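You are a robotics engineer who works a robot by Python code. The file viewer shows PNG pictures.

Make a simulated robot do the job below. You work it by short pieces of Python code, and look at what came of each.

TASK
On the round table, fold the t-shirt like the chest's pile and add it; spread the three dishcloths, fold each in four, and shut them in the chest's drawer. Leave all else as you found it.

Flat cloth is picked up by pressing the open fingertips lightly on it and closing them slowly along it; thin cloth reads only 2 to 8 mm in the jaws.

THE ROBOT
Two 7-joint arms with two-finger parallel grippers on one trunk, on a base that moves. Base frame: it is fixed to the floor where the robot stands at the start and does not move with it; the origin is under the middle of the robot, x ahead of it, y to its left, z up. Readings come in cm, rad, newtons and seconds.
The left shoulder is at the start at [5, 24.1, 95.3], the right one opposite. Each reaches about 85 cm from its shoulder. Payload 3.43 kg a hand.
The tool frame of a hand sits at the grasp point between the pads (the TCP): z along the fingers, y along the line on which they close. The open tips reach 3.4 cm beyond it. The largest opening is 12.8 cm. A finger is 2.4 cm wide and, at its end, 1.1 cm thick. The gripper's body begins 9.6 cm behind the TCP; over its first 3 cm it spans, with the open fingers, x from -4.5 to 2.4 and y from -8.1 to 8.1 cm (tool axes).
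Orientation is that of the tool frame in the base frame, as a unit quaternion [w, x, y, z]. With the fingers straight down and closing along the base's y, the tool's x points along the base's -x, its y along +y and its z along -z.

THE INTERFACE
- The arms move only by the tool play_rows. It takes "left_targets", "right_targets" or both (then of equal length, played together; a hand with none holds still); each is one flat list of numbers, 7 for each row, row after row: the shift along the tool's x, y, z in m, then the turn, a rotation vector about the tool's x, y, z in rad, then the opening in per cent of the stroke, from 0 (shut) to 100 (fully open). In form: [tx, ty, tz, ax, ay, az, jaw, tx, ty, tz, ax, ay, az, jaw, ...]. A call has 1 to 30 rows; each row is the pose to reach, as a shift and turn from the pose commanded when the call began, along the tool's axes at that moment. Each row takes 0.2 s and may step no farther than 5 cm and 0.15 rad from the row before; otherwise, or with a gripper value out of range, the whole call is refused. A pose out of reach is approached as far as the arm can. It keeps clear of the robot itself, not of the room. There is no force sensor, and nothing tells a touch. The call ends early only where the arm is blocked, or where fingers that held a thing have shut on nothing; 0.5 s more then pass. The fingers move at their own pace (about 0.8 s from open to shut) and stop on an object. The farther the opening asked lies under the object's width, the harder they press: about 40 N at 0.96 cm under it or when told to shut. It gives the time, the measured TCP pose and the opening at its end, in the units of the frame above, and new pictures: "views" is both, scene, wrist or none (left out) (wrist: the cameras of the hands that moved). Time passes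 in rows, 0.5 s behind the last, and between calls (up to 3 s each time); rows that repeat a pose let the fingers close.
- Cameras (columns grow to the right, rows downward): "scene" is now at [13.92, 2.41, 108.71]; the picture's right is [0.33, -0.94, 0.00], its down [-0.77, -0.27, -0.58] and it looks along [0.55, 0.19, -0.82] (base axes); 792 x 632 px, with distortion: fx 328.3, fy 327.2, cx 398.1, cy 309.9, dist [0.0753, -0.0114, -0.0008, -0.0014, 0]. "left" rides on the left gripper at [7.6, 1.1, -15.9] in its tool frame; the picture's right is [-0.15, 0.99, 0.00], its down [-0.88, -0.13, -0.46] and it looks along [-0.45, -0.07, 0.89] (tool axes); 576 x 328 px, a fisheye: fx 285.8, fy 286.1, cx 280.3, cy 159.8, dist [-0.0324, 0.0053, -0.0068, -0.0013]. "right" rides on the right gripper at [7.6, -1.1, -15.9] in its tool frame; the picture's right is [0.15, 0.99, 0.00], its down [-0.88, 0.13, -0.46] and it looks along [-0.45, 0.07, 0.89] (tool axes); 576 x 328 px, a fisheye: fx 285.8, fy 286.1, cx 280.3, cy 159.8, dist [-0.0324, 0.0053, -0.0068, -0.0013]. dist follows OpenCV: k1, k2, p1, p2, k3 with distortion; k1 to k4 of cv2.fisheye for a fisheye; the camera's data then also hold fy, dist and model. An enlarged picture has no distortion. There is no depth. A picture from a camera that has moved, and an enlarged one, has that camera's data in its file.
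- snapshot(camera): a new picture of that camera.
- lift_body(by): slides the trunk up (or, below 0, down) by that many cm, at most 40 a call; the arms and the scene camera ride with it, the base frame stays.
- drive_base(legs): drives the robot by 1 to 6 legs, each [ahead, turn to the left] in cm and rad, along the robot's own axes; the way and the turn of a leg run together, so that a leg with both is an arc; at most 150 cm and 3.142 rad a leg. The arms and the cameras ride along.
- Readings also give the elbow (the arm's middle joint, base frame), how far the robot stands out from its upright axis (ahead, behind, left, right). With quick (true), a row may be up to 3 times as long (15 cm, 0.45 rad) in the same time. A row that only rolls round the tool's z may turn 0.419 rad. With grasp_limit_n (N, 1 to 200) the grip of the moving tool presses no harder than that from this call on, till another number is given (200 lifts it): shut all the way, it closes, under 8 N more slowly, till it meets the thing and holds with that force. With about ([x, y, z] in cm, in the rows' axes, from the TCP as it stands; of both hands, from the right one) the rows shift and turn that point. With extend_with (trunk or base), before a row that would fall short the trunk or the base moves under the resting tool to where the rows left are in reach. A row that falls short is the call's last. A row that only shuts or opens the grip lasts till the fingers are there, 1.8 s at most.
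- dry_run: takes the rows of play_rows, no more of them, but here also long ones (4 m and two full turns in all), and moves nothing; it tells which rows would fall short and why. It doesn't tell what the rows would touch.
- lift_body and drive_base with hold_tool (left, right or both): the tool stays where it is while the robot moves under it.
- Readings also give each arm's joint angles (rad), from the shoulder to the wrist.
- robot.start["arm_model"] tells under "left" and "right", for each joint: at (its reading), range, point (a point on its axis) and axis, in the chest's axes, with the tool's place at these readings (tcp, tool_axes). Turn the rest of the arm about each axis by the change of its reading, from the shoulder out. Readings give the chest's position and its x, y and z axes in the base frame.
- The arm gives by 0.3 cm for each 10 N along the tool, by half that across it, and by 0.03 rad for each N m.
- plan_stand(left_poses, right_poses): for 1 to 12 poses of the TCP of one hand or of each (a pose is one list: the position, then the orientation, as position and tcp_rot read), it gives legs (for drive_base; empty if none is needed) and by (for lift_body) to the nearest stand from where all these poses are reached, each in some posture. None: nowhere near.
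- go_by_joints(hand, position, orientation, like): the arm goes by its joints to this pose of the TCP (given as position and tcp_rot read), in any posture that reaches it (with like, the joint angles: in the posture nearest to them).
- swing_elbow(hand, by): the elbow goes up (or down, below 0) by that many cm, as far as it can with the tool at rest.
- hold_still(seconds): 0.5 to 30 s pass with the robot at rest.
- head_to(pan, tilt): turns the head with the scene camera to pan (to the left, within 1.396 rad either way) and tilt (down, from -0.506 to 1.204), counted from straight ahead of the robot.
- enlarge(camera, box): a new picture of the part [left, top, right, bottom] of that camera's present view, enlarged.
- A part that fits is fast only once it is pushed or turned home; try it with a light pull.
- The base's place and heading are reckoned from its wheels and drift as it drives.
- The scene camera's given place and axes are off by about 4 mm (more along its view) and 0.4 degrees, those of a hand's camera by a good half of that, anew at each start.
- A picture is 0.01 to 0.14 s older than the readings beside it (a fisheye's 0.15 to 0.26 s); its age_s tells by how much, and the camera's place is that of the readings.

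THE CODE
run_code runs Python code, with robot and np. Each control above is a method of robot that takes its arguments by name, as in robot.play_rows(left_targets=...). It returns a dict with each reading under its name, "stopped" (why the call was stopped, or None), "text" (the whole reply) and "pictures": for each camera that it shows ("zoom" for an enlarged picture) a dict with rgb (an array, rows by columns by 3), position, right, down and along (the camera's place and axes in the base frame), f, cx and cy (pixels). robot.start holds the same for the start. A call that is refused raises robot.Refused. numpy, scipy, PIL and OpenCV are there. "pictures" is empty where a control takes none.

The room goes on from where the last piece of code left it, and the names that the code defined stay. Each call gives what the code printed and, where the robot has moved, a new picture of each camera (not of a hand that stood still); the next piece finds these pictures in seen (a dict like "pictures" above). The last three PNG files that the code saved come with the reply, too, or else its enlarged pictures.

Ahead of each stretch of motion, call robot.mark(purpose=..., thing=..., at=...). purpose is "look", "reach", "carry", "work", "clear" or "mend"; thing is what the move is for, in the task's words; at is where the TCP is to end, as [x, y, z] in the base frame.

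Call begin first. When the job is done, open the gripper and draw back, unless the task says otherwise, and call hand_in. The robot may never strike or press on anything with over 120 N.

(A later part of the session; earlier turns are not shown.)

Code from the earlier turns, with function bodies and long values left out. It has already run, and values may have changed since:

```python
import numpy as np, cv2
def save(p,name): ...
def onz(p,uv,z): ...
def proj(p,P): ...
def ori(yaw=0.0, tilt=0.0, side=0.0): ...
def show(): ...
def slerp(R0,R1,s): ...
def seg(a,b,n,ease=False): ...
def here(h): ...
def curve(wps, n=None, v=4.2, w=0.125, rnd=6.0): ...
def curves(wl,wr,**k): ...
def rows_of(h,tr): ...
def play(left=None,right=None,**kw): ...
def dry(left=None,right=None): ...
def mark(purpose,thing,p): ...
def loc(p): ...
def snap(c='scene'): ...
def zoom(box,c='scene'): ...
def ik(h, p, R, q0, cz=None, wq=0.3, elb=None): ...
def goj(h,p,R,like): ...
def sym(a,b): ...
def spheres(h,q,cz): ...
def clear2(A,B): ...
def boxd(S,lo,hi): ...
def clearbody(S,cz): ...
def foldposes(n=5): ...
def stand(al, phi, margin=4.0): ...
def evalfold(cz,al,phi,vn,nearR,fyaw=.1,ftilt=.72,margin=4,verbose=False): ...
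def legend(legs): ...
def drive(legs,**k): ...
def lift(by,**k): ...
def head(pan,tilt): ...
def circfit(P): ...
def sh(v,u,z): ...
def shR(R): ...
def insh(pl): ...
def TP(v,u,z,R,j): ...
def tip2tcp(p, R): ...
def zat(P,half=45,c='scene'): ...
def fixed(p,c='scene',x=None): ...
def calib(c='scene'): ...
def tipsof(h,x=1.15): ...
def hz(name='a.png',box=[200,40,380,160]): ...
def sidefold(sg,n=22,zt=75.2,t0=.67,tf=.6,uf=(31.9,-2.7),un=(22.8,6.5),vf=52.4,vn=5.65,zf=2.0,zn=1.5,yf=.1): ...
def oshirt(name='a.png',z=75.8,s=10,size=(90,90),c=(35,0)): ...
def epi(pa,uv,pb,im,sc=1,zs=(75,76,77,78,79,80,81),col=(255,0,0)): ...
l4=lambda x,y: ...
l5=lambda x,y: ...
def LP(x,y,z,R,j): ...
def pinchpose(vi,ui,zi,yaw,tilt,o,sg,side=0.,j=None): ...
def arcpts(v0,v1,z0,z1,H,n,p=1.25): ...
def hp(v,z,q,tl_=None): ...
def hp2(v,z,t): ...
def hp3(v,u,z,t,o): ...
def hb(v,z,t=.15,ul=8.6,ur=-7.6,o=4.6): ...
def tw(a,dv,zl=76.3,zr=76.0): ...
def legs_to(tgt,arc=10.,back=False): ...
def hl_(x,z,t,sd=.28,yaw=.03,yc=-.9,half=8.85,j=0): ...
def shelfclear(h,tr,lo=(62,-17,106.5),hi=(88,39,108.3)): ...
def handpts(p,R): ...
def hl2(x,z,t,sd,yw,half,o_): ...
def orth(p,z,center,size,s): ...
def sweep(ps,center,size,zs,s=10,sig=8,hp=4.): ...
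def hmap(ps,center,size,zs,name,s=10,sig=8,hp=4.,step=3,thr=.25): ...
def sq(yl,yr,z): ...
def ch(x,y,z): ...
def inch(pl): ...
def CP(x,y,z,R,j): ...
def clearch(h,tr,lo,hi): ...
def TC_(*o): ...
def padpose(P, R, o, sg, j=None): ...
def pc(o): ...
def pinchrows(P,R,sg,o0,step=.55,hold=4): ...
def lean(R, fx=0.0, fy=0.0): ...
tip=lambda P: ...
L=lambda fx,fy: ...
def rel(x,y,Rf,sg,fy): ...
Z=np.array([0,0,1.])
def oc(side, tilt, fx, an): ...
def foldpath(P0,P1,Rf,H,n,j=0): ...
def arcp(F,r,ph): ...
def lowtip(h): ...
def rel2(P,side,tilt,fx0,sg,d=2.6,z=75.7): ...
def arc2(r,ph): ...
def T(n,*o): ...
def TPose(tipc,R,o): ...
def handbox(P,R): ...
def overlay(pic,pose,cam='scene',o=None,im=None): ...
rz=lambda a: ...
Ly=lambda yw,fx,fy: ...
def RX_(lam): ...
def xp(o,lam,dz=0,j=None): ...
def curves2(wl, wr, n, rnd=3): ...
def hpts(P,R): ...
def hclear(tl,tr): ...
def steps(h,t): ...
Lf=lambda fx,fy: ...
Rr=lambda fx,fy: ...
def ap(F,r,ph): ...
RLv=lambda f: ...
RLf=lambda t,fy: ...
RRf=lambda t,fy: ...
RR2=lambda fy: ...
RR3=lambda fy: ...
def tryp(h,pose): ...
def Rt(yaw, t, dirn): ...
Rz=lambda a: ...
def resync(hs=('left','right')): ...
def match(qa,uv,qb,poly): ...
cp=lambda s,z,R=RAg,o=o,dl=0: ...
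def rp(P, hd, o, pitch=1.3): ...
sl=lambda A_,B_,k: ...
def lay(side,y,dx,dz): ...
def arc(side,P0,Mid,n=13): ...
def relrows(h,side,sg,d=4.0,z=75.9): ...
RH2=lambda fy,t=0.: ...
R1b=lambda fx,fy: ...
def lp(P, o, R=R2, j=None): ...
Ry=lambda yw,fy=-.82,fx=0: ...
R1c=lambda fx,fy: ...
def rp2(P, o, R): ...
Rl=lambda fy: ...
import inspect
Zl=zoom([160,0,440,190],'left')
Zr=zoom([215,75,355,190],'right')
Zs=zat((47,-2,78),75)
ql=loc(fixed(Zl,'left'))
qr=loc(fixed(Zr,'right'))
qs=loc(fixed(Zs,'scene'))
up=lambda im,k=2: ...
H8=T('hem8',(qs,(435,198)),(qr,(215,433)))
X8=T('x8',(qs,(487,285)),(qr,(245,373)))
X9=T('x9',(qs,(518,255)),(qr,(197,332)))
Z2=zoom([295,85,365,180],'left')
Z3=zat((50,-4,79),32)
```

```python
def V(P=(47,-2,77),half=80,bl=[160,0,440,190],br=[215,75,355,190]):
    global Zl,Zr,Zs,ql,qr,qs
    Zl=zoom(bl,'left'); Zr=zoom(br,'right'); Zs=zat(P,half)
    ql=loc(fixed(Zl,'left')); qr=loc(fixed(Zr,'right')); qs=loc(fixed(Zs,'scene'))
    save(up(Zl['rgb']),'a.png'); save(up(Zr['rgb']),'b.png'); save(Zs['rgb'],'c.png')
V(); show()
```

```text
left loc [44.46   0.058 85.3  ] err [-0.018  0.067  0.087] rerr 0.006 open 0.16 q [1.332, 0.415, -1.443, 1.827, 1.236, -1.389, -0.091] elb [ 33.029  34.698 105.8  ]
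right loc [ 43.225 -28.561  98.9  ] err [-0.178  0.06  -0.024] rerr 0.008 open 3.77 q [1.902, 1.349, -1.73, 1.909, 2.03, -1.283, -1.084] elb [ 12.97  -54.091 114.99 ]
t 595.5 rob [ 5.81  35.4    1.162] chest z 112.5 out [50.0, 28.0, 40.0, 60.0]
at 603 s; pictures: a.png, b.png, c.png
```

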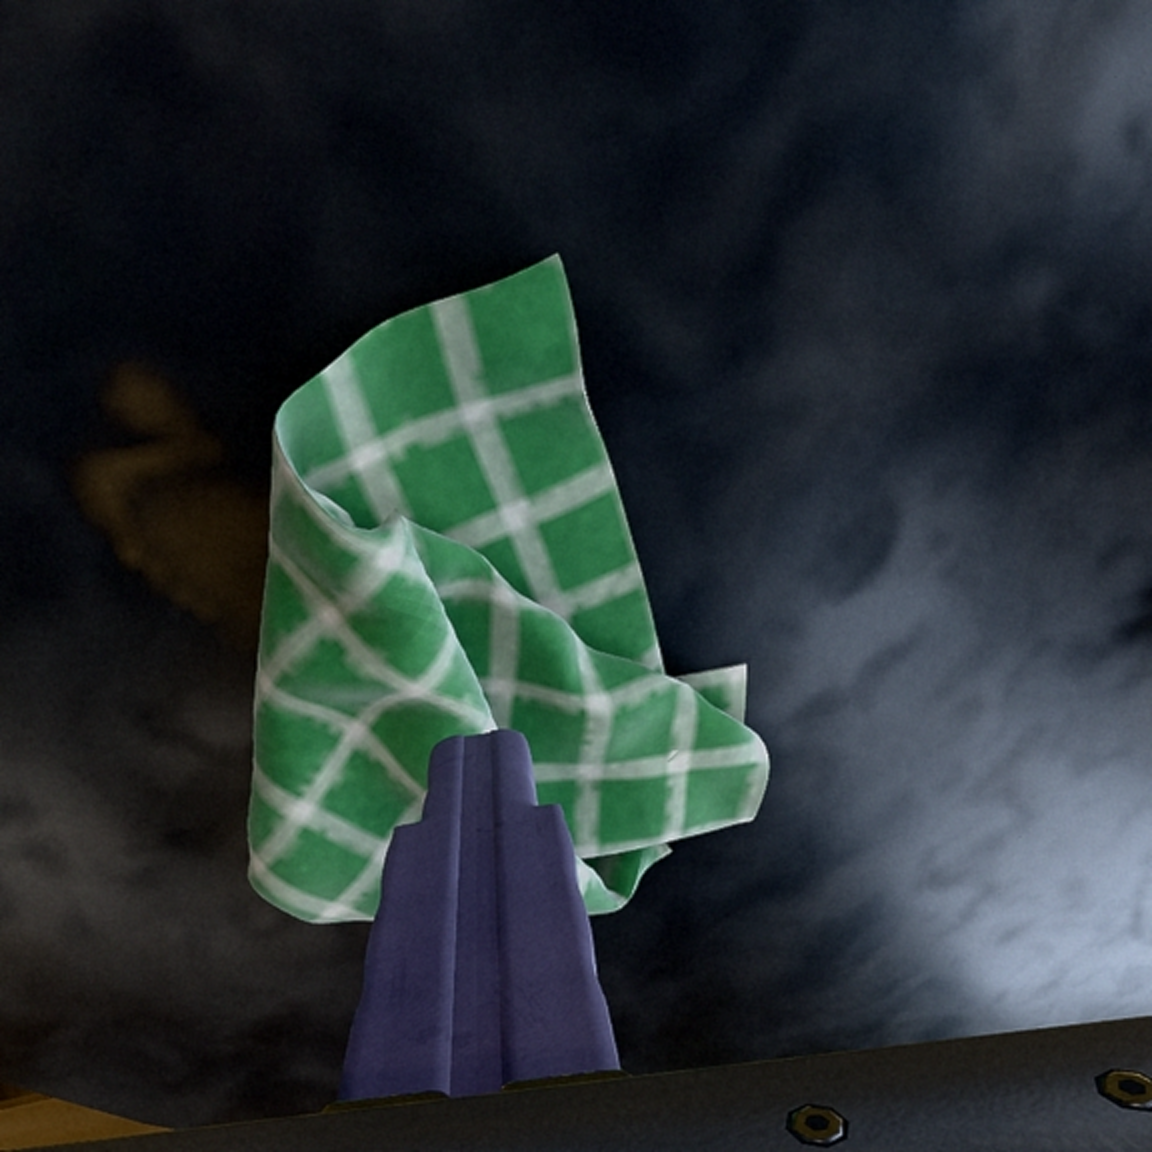

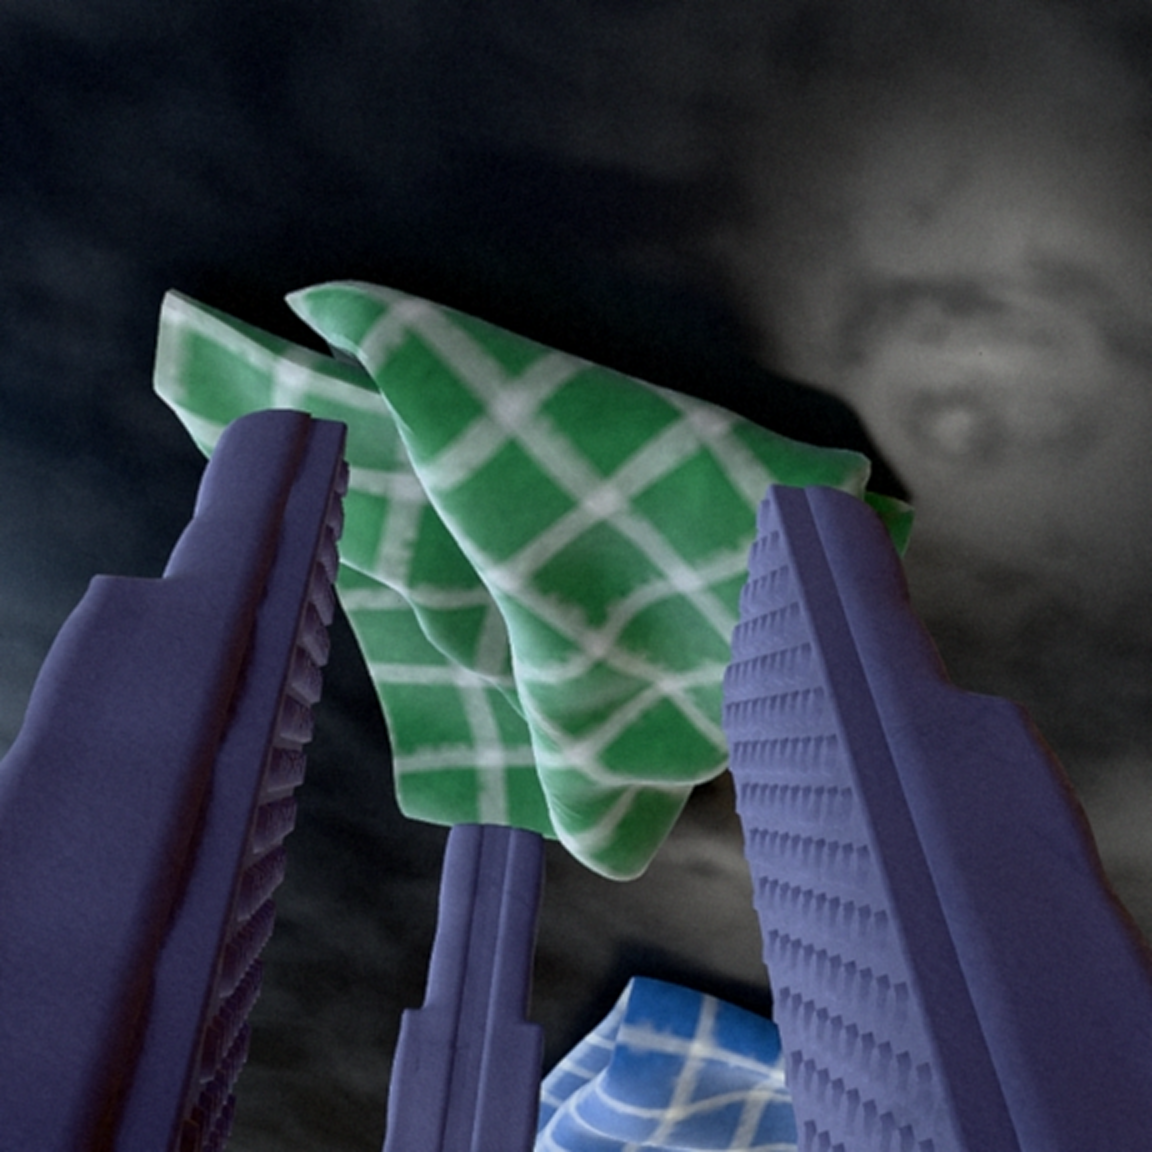

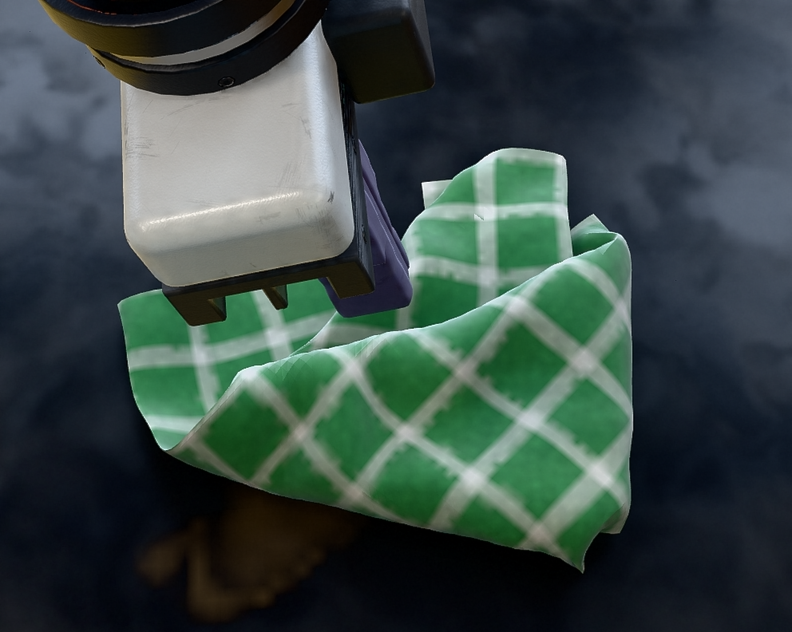

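```python
F=T('F',(qs,(118,302)),(ql,(278.5,127)),(qr,(200,407)))
B1=T('B1',(ql,(291,193)),(qr,(197,384)))
B2=T('B2',(ql,(303,237)),(qr,(188,337)))
X11=T('X11',(qs,(199,355)),(ql,(236,207)),(qr,(245,378)))
X12=T('X12',(ql,(257,259)),(qr,(238,338)))
A1=T('A1',(qs,(128,358)),(ql,(225,148)))
A4=T('A4',(qs,(243,372)),(ql,(199,257)))
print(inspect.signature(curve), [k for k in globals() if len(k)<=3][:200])
```

```text
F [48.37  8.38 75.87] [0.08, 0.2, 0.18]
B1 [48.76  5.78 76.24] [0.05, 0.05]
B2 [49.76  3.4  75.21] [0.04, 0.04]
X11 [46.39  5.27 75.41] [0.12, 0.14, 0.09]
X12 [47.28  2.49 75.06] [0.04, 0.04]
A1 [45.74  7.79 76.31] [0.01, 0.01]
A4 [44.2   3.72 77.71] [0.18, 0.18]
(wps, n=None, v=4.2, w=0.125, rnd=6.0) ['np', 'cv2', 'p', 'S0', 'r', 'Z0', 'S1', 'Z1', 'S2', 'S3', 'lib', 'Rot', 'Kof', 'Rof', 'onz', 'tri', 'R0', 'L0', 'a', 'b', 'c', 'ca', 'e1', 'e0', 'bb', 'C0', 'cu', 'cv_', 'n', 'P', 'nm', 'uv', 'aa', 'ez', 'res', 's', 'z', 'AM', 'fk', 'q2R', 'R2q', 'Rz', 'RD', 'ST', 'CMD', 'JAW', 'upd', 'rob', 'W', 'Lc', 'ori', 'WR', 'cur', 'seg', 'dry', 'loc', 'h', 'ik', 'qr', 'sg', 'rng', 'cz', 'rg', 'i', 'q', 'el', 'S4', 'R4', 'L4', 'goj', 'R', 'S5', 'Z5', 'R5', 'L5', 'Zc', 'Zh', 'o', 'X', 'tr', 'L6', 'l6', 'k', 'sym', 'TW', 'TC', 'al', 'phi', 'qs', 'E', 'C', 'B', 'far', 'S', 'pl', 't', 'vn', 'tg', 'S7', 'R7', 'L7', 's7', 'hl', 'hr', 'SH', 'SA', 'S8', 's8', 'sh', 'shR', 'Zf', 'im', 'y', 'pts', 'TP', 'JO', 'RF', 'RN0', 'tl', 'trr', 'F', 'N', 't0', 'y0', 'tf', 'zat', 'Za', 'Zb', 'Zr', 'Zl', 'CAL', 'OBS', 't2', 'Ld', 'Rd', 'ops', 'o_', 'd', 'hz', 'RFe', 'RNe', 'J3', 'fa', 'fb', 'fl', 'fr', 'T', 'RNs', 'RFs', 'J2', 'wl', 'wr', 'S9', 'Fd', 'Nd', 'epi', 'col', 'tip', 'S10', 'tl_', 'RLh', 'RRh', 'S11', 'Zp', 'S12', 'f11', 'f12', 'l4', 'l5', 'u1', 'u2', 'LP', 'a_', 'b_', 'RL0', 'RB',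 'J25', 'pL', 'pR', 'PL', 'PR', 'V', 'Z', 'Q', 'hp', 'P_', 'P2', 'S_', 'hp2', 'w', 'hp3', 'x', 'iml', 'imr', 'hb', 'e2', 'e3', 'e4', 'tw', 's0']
at 603 s; pictures: none, as the robot has not moved
```

```python
yw=-1.35; R=ori(yw,0); eB=np.array([np.cos(yw),np.sin(yw),0]); nB=np.array([-np.sin(yw),np.cos(yw),0])
Pin=np.array([48.4,8.35,0])+2.0*eB-2.9*nB; Pin[2]=74.92; print(Pin,R[:,1])
tl=curve([here('left'),padpose(Pin+Z*7+[0.3,-1,0],R,4.4,-1),padpose(Pin+Z*3.0,R,4.4,-1)],rnd=3)
print(steps('left',tl),len(tl)); d=dry(left=tl)
mark('reach','green dishcloth',tl[-1][0]); play(left=tl); 
pic=zoom([190,20,400,190],'left'); im=overlay(pic,padpose(Pin,R,4.4,-1),'left'); save(up(im),'a.png')
```

```text
[46.008  5.763 74.92 ] [0.976 0.219 0.   ]
(np.float64(2.4), 0.109) 5
every row is in reach
at 605 s; pictures: scene, left, a.png
```

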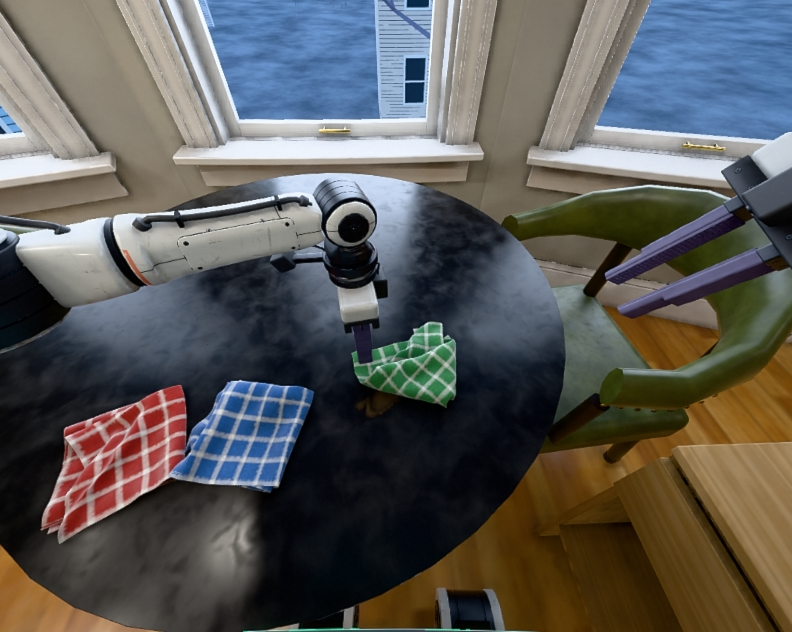

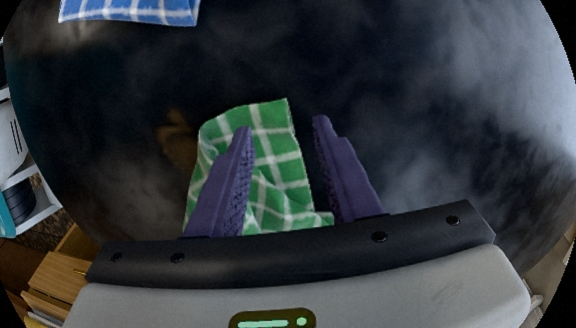

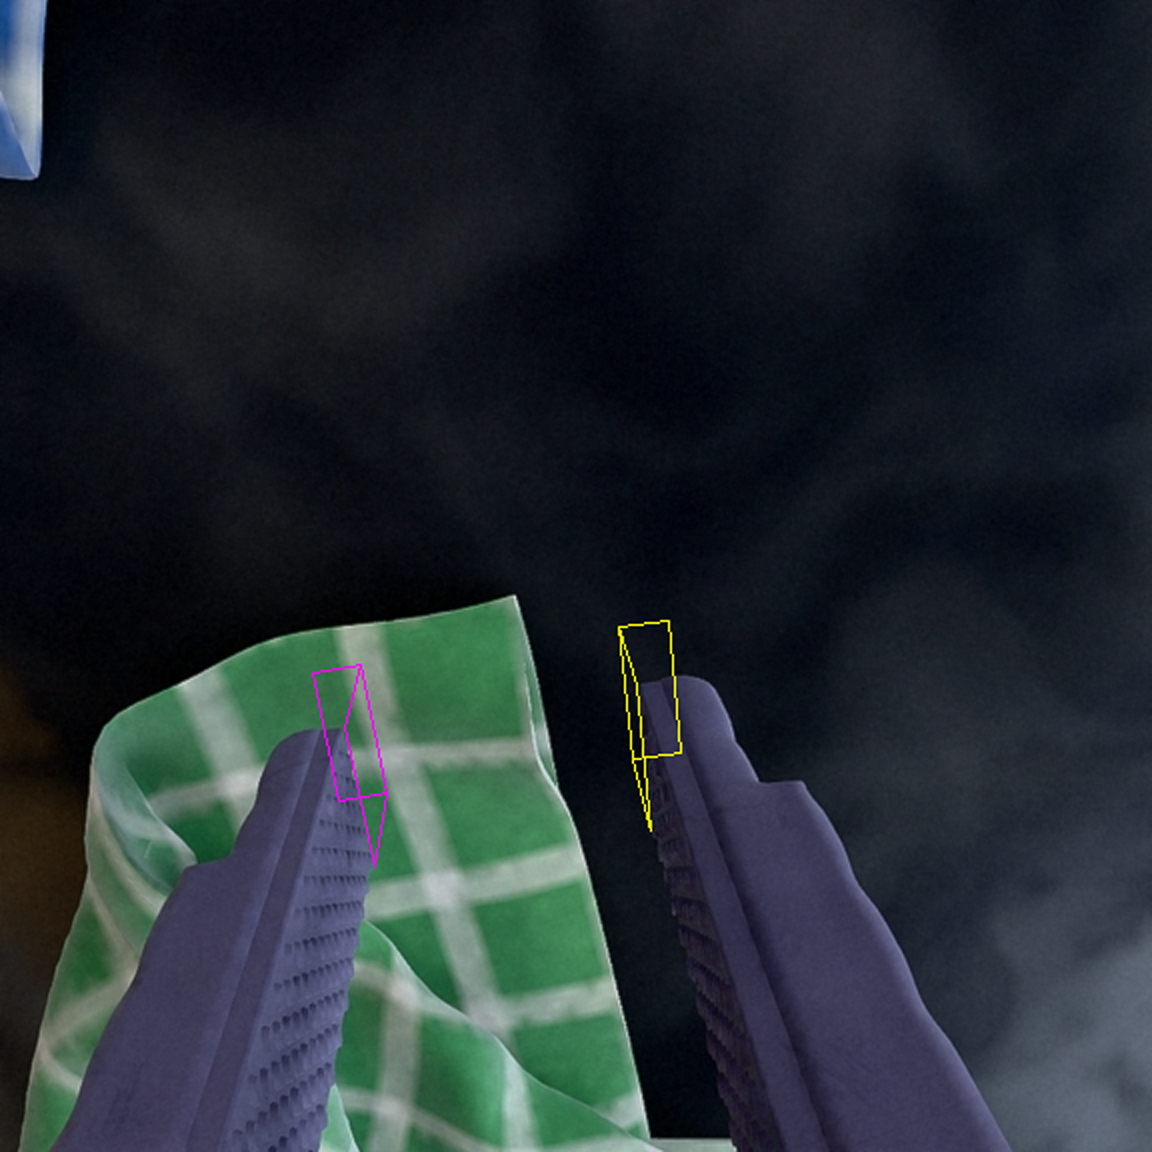

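```python
tl=[padpose(Pin+Z*1.2,R,4.4,-1),padpose(Pin+Z*.2,R,4.4,-1),padpose(Pin,R,4.4,-1)]+pinchrows(Pin,R,-1,4.4)
print(steps('left',tl)); mark('work','green dishcloth',tl[-1][0]); play(left=tl); show()
pic=zoom([190,20,400,190],'left'); save(up(pic['rgb']),'a.png')
```

```text
(np.float64(1.8), 0.0)
left loc [46.293  5.789 78.6  ] err [0.187 0.004 0.28 ] rerr 0.005 open 0.37 q [1.3, 0.356, -1.534, 1.543, 1.319, -1.503, -0.161] elb [ 33.381  32.878 104.6  ]
right loc [ 43.208 -28.547  98.92 ] err [-0.199  0.083 -0.004] rerr 0.007 open 3.77 q [1.902, 1.349, -1.73, 1.909, 2.03, -1.283, -1.084] elb [ 12.974 -54.101 114.99 ]
t 607.2 rob [ 5.8   35.4    1.162] chest z 112.47 out [54.0, 28.0, 39.0, 60.0]
at 607 s; pictures: scene, left, a.png
```

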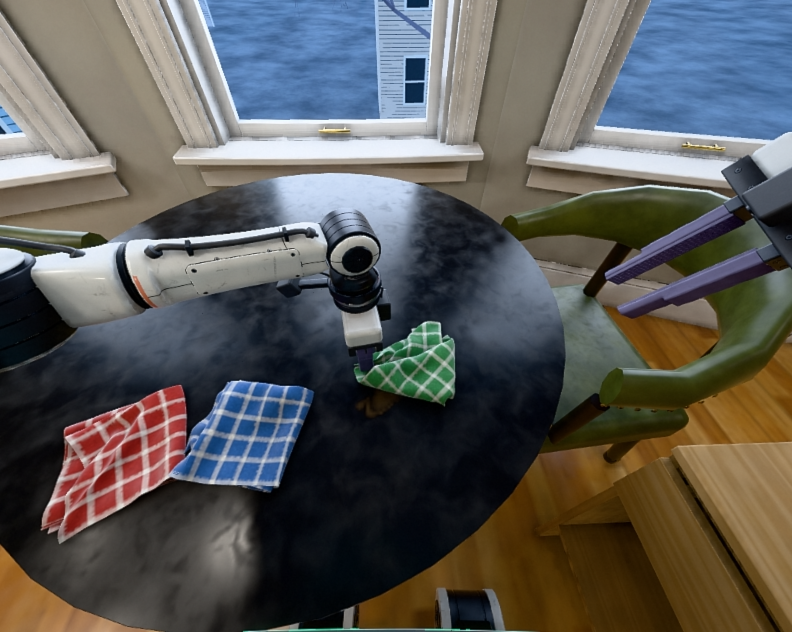

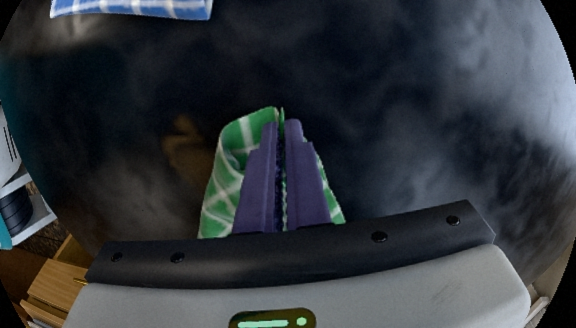

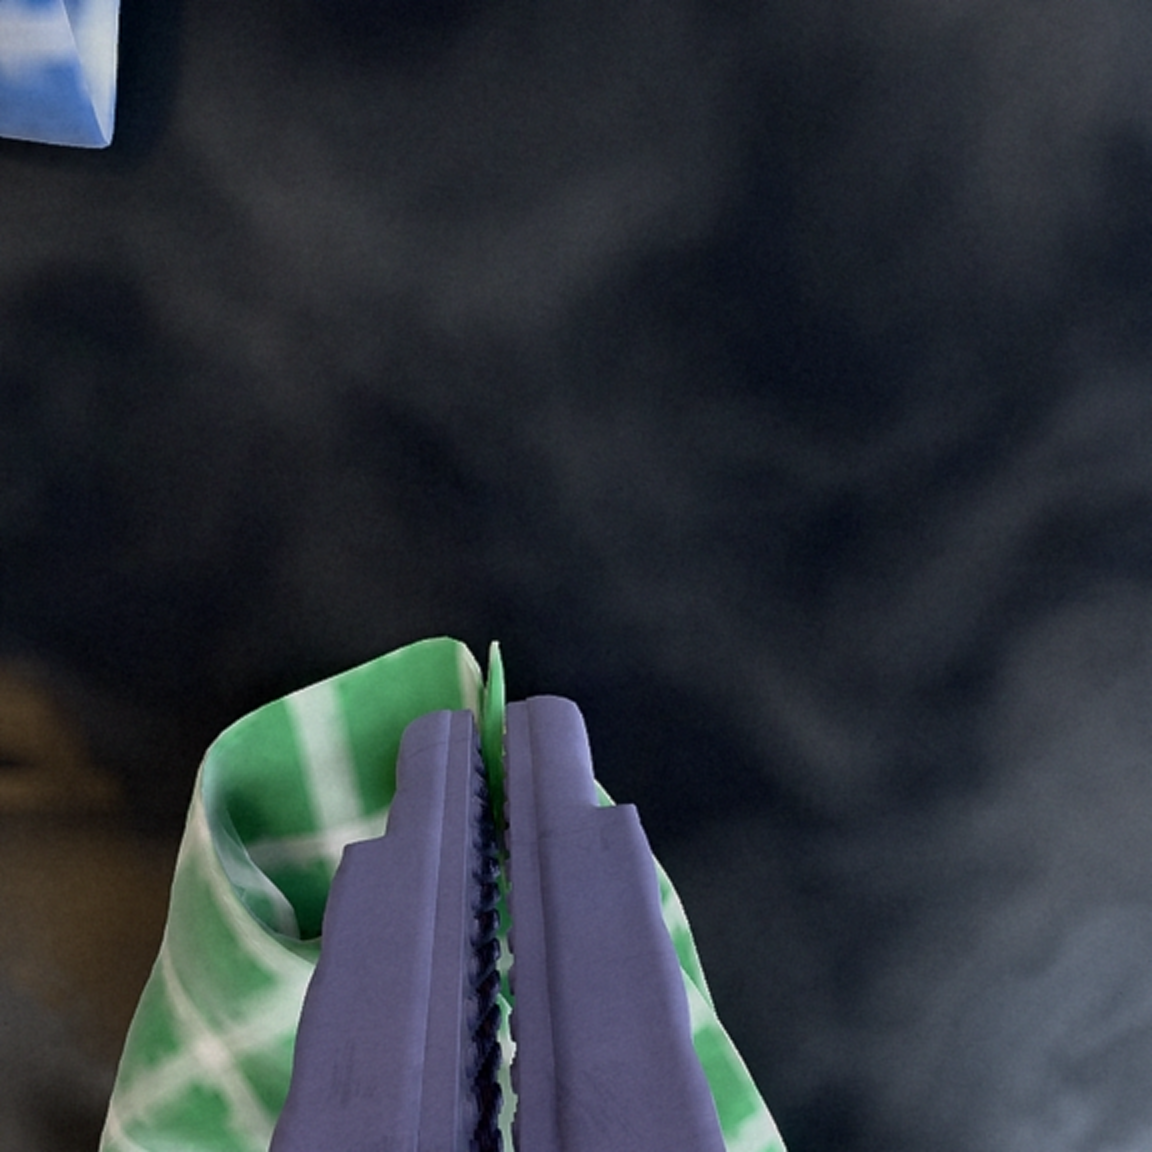

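```python
import linecache
keys=sorted([k for k in linecache.cache if k.startswith('code')],key=lambda k:int(k[4:])); print(keys[0],keys[-1],len(keys))
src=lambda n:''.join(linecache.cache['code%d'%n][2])
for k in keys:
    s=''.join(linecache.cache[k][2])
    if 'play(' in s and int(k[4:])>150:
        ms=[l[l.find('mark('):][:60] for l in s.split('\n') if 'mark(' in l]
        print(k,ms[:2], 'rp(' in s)
```

```text
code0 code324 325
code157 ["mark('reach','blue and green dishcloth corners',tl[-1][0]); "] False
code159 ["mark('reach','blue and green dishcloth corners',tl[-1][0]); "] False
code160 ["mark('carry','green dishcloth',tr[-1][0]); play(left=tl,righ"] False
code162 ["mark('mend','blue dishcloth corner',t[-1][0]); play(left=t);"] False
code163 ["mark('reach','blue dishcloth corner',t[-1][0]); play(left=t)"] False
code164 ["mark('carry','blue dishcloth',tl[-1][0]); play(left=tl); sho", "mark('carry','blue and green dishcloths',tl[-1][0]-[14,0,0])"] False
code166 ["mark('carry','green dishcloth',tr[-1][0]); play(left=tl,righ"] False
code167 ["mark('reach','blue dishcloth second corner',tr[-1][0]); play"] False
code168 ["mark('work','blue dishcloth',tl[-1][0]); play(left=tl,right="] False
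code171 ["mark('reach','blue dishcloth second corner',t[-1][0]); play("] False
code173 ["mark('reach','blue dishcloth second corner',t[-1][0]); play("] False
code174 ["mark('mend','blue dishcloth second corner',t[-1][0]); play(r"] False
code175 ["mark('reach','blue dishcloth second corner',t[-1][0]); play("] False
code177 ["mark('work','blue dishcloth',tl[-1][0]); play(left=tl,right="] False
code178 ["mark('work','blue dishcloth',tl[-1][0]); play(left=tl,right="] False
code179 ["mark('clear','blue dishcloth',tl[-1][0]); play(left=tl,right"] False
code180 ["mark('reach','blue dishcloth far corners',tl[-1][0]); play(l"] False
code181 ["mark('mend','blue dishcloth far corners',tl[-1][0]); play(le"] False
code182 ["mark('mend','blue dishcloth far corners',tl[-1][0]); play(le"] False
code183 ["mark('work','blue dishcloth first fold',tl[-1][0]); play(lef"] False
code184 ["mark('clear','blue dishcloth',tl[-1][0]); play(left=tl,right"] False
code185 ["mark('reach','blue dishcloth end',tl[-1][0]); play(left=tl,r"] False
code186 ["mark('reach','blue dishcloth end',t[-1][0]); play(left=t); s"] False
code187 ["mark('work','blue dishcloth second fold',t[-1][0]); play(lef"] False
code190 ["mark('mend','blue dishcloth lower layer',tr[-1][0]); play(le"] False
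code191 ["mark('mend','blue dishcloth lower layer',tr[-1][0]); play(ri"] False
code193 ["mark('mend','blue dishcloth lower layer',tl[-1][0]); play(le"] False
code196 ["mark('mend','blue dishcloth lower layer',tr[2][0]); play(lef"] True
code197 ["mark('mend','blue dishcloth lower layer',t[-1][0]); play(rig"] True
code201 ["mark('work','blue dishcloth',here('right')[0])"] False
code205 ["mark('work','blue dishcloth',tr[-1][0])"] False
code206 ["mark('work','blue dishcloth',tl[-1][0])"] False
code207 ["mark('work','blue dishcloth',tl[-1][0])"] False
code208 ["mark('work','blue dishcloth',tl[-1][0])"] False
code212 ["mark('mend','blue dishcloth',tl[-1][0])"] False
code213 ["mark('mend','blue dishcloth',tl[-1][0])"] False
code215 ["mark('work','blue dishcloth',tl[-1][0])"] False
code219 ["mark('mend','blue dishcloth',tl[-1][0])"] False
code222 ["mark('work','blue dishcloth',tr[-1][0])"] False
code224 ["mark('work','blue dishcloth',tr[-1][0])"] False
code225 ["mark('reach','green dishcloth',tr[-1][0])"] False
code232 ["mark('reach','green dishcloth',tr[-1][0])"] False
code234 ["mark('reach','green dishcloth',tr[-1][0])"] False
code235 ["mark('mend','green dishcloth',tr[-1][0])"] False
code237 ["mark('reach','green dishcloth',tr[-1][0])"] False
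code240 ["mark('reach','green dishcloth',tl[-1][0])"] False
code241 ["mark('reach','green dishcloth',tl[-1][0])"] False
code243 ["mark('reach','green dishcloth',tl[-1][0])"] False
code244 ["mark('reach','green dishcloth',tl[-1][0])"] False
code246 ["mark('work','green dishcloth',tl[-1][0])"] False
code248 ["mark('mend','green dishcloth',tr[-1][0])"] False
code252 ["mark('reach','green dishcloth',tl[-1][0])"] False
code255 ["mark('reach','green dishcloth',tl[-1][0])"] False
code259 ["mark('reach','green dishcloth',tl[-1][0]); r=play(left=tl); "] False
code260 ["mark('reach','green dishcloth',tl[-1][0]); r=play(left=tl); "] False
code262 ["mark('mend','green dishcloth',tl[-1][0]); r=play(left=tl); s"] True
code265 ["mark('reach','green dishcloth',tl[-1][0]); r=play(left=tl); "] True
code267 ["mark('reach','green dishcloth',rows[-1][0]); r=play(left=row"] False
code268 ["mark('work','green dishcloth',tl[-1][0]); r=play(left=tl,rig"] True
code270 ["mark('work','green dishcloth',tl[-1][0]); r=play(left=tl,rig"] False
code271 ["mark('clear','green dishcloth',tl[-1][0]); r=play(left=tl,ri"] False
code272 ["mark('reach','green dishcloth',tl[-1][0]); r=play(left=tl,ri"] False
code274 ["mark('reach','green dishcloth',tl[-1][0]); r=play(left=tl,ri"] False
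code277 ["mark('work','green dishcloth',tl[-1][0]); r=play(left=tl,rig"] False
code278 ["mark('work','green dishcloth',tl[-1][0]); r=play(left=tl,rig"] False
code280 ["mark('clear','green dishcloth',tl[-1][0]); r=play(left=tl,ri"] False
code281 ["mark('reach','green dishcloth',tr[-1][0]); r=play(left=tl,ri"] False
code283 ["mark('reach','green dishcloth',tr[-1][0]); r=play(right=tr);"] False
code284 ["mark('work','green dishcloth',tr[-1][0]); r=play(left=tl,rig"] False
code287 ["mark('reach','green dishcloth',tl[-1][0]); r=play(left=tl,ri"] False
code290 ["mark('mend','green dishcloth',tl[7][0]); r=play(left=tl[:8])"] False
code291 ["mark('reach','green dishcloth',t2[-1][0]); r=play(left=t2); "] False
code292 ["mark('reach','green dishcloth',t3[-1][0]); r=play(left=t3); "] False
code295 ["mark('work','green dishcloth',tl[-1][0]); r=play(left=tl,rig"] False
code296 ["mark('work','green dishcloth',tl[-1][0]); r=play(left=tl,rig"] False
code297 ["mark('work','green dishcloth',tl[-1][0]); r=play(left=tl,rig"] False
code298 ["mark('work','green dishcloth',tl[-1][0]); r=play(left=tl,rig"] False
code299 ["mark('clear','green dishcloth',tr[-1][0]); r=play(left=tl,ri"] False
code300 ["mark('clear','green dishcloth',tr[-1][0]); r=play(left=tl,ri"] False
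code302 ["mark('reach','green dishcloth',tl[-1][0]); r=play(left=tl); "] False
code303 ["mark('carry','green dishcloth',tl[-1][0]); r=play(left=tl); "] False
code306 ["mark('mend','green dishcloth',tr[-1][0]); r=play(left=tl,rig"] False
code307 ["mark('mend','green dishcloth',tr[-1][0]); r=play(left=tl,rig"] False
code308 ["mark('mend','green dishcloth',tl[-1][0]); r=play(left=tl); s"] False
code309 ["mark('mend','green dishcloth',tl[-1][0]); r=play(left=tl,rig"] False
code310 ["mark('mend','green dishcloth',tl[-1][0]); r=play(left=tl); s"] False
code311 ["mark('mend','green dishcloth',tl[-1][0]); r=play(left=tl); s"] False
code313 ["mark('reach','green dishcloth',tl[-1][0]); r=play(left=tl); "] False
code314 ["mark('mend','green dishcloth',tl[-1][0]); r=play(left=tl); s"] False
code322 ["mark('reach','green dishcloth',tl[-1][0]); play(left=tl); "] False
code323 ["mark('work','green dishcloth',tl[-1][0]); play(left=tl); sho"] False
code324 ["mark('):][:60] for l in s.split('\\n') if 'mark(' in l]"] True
at 607 s; pictures: none, as the robot has not moved
```

```python
Rbh=lean(ori(-np.pi/2,0),.35,-.1)
wl=[here('left'),TPose((47,6.5,85),lean(ori(-1.4,0),.05,-.03),0),TPose((50.5,6,101),lean(ori(-1.5,0),.2,-.06),0),TPose((54,5,117.5),Rbh,0)]
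tl=curve(wl,n=15,v=1e4,w=1e4,rnd=3)
tr=curve([here('right'),TPose((45.5,-13,94),ori(1.1,1.3),4.5)],n=15,v=1e4,w=1e4)
hc=hclear(tl,tr); print(steps('left',tl),steps('right',tr),min(hc)); d=dry(left=tl,right=tr)
if min(hc)>=2.5 and 'every row' in d['text']:
    mark('mend','green dishcloth',tl[-1][0]); r=play(left=tl,right=tr); show()
    V((54,5,97),125,bl=[160,30,420,290],br=[140,0,440,300])
```

```text
(np.float64(4.26), 0.042) (np.float64(1.14), 0.078) 22.7
every row is in reach
left loc [ 52.783   5.374 120.75 ] err [-0.053  0.042  0.073] rerr 0.006 open 0.28 q [2.072, 0.251, -1.312, 1.192, 1.653, -1.815, -0.576] elb [ 31.2    29.863 127.51 ]
right loc [ 43.939 -15.795  94.9  ] err [-0.075  0.124 -0.009] rerr 0.005 open 4.37 q [1.232, 1.4, -1.606, 2.124, 2.88, -0.323, -1.649] elb [ 11.479 -54.422 110.   ]
t 610.7 rob [ 5.8   35.4    1.162] chest z 112.45 out [56.0, 28.0, 37.0, 61.0]
at 611 s; pictures: scene, right, left, a.png, b.png, c.png
```

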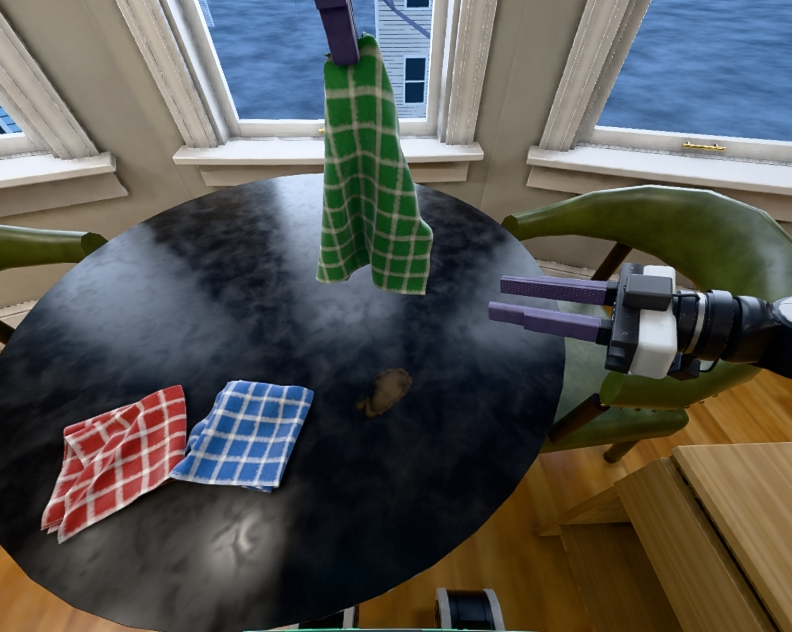

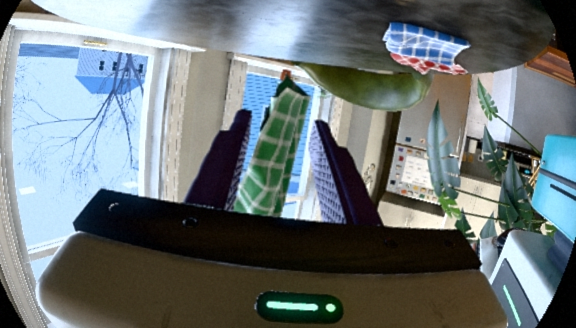

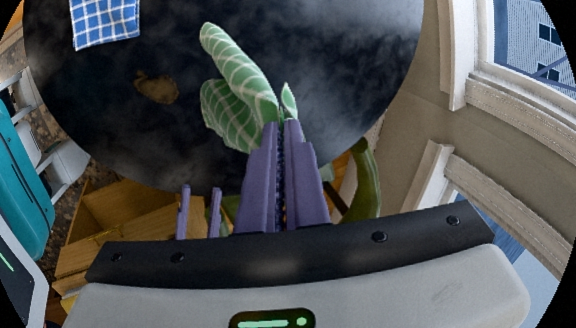

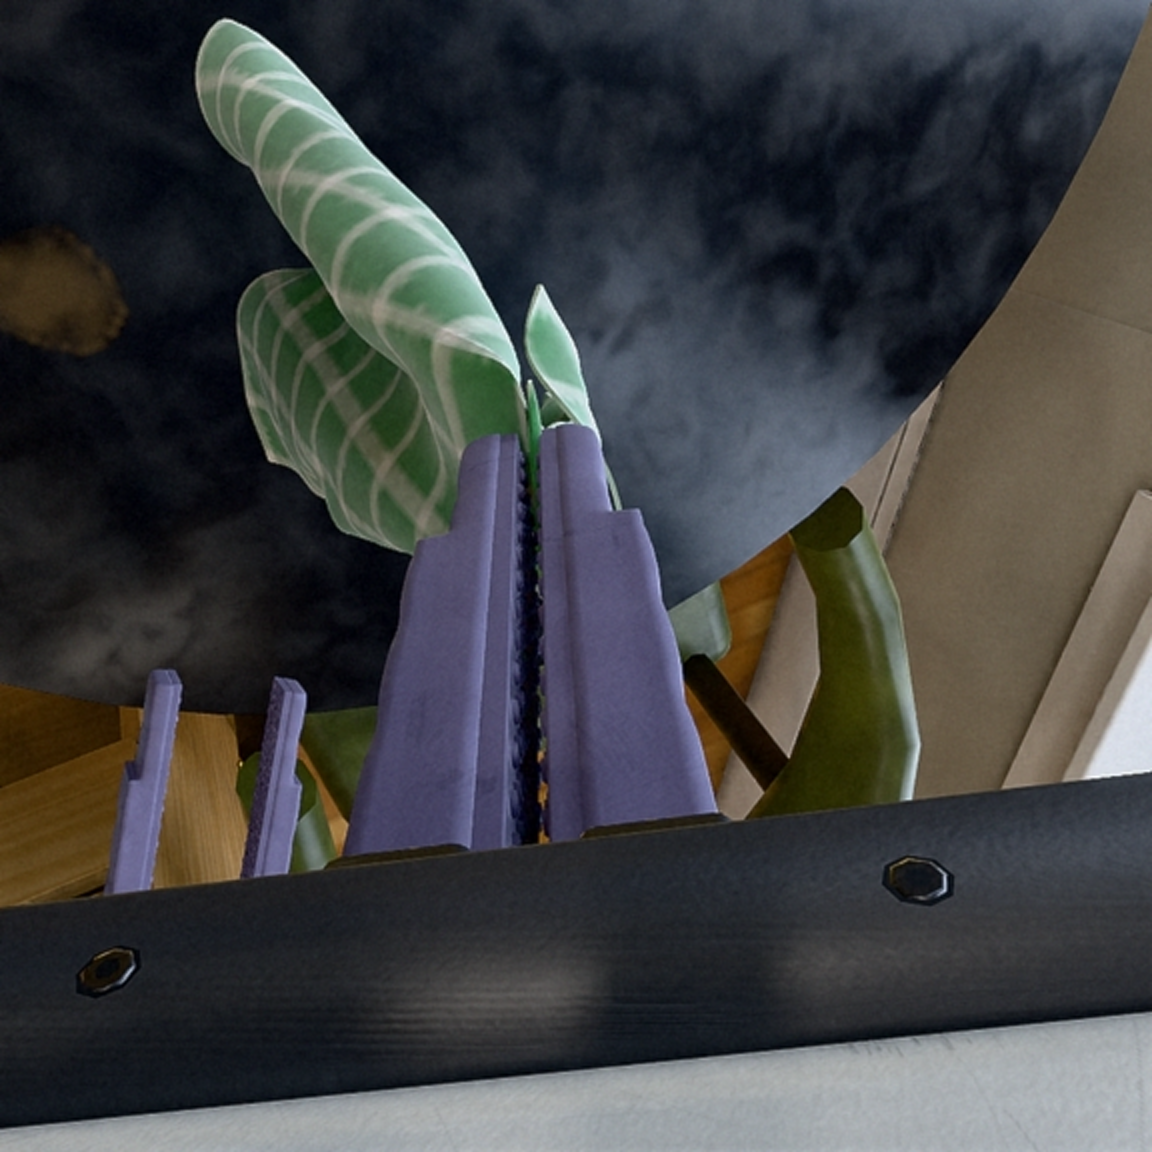

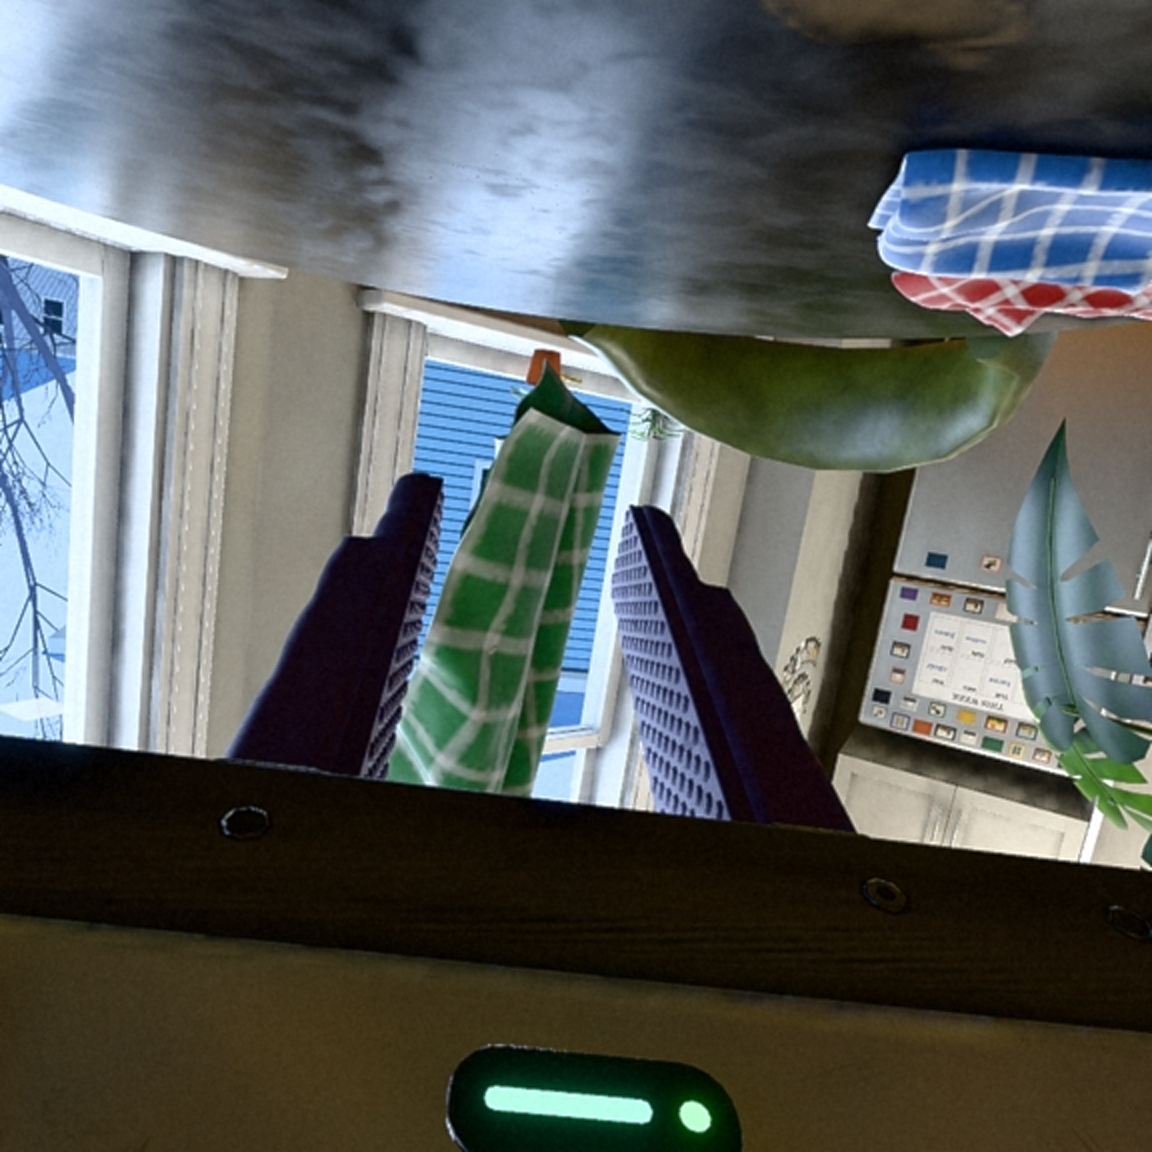

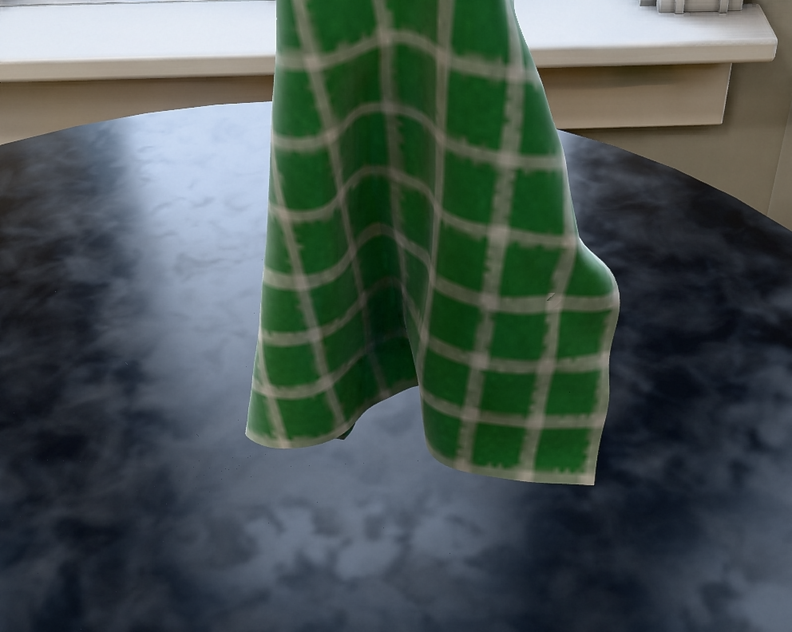

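```python
Zs=zat((54,3,99),150); qs=loc(fixed(Zs,'scene')); save(Zs['rgb'],'c.png')
Zr=zoom([225,60,335,215],'right'); qr=loc(fixed(Zr,'right')); save(up(Zr['rgb'])[::-1,::-1],'b.png')
Zl=zoom([185,10,335,170],'left'); ql=loc(fixed(Zl,'left')); save(up(Zl['rgb']),'a.png')
```

```text
at 615 s; pictures: c.png, b.png, a.png
```

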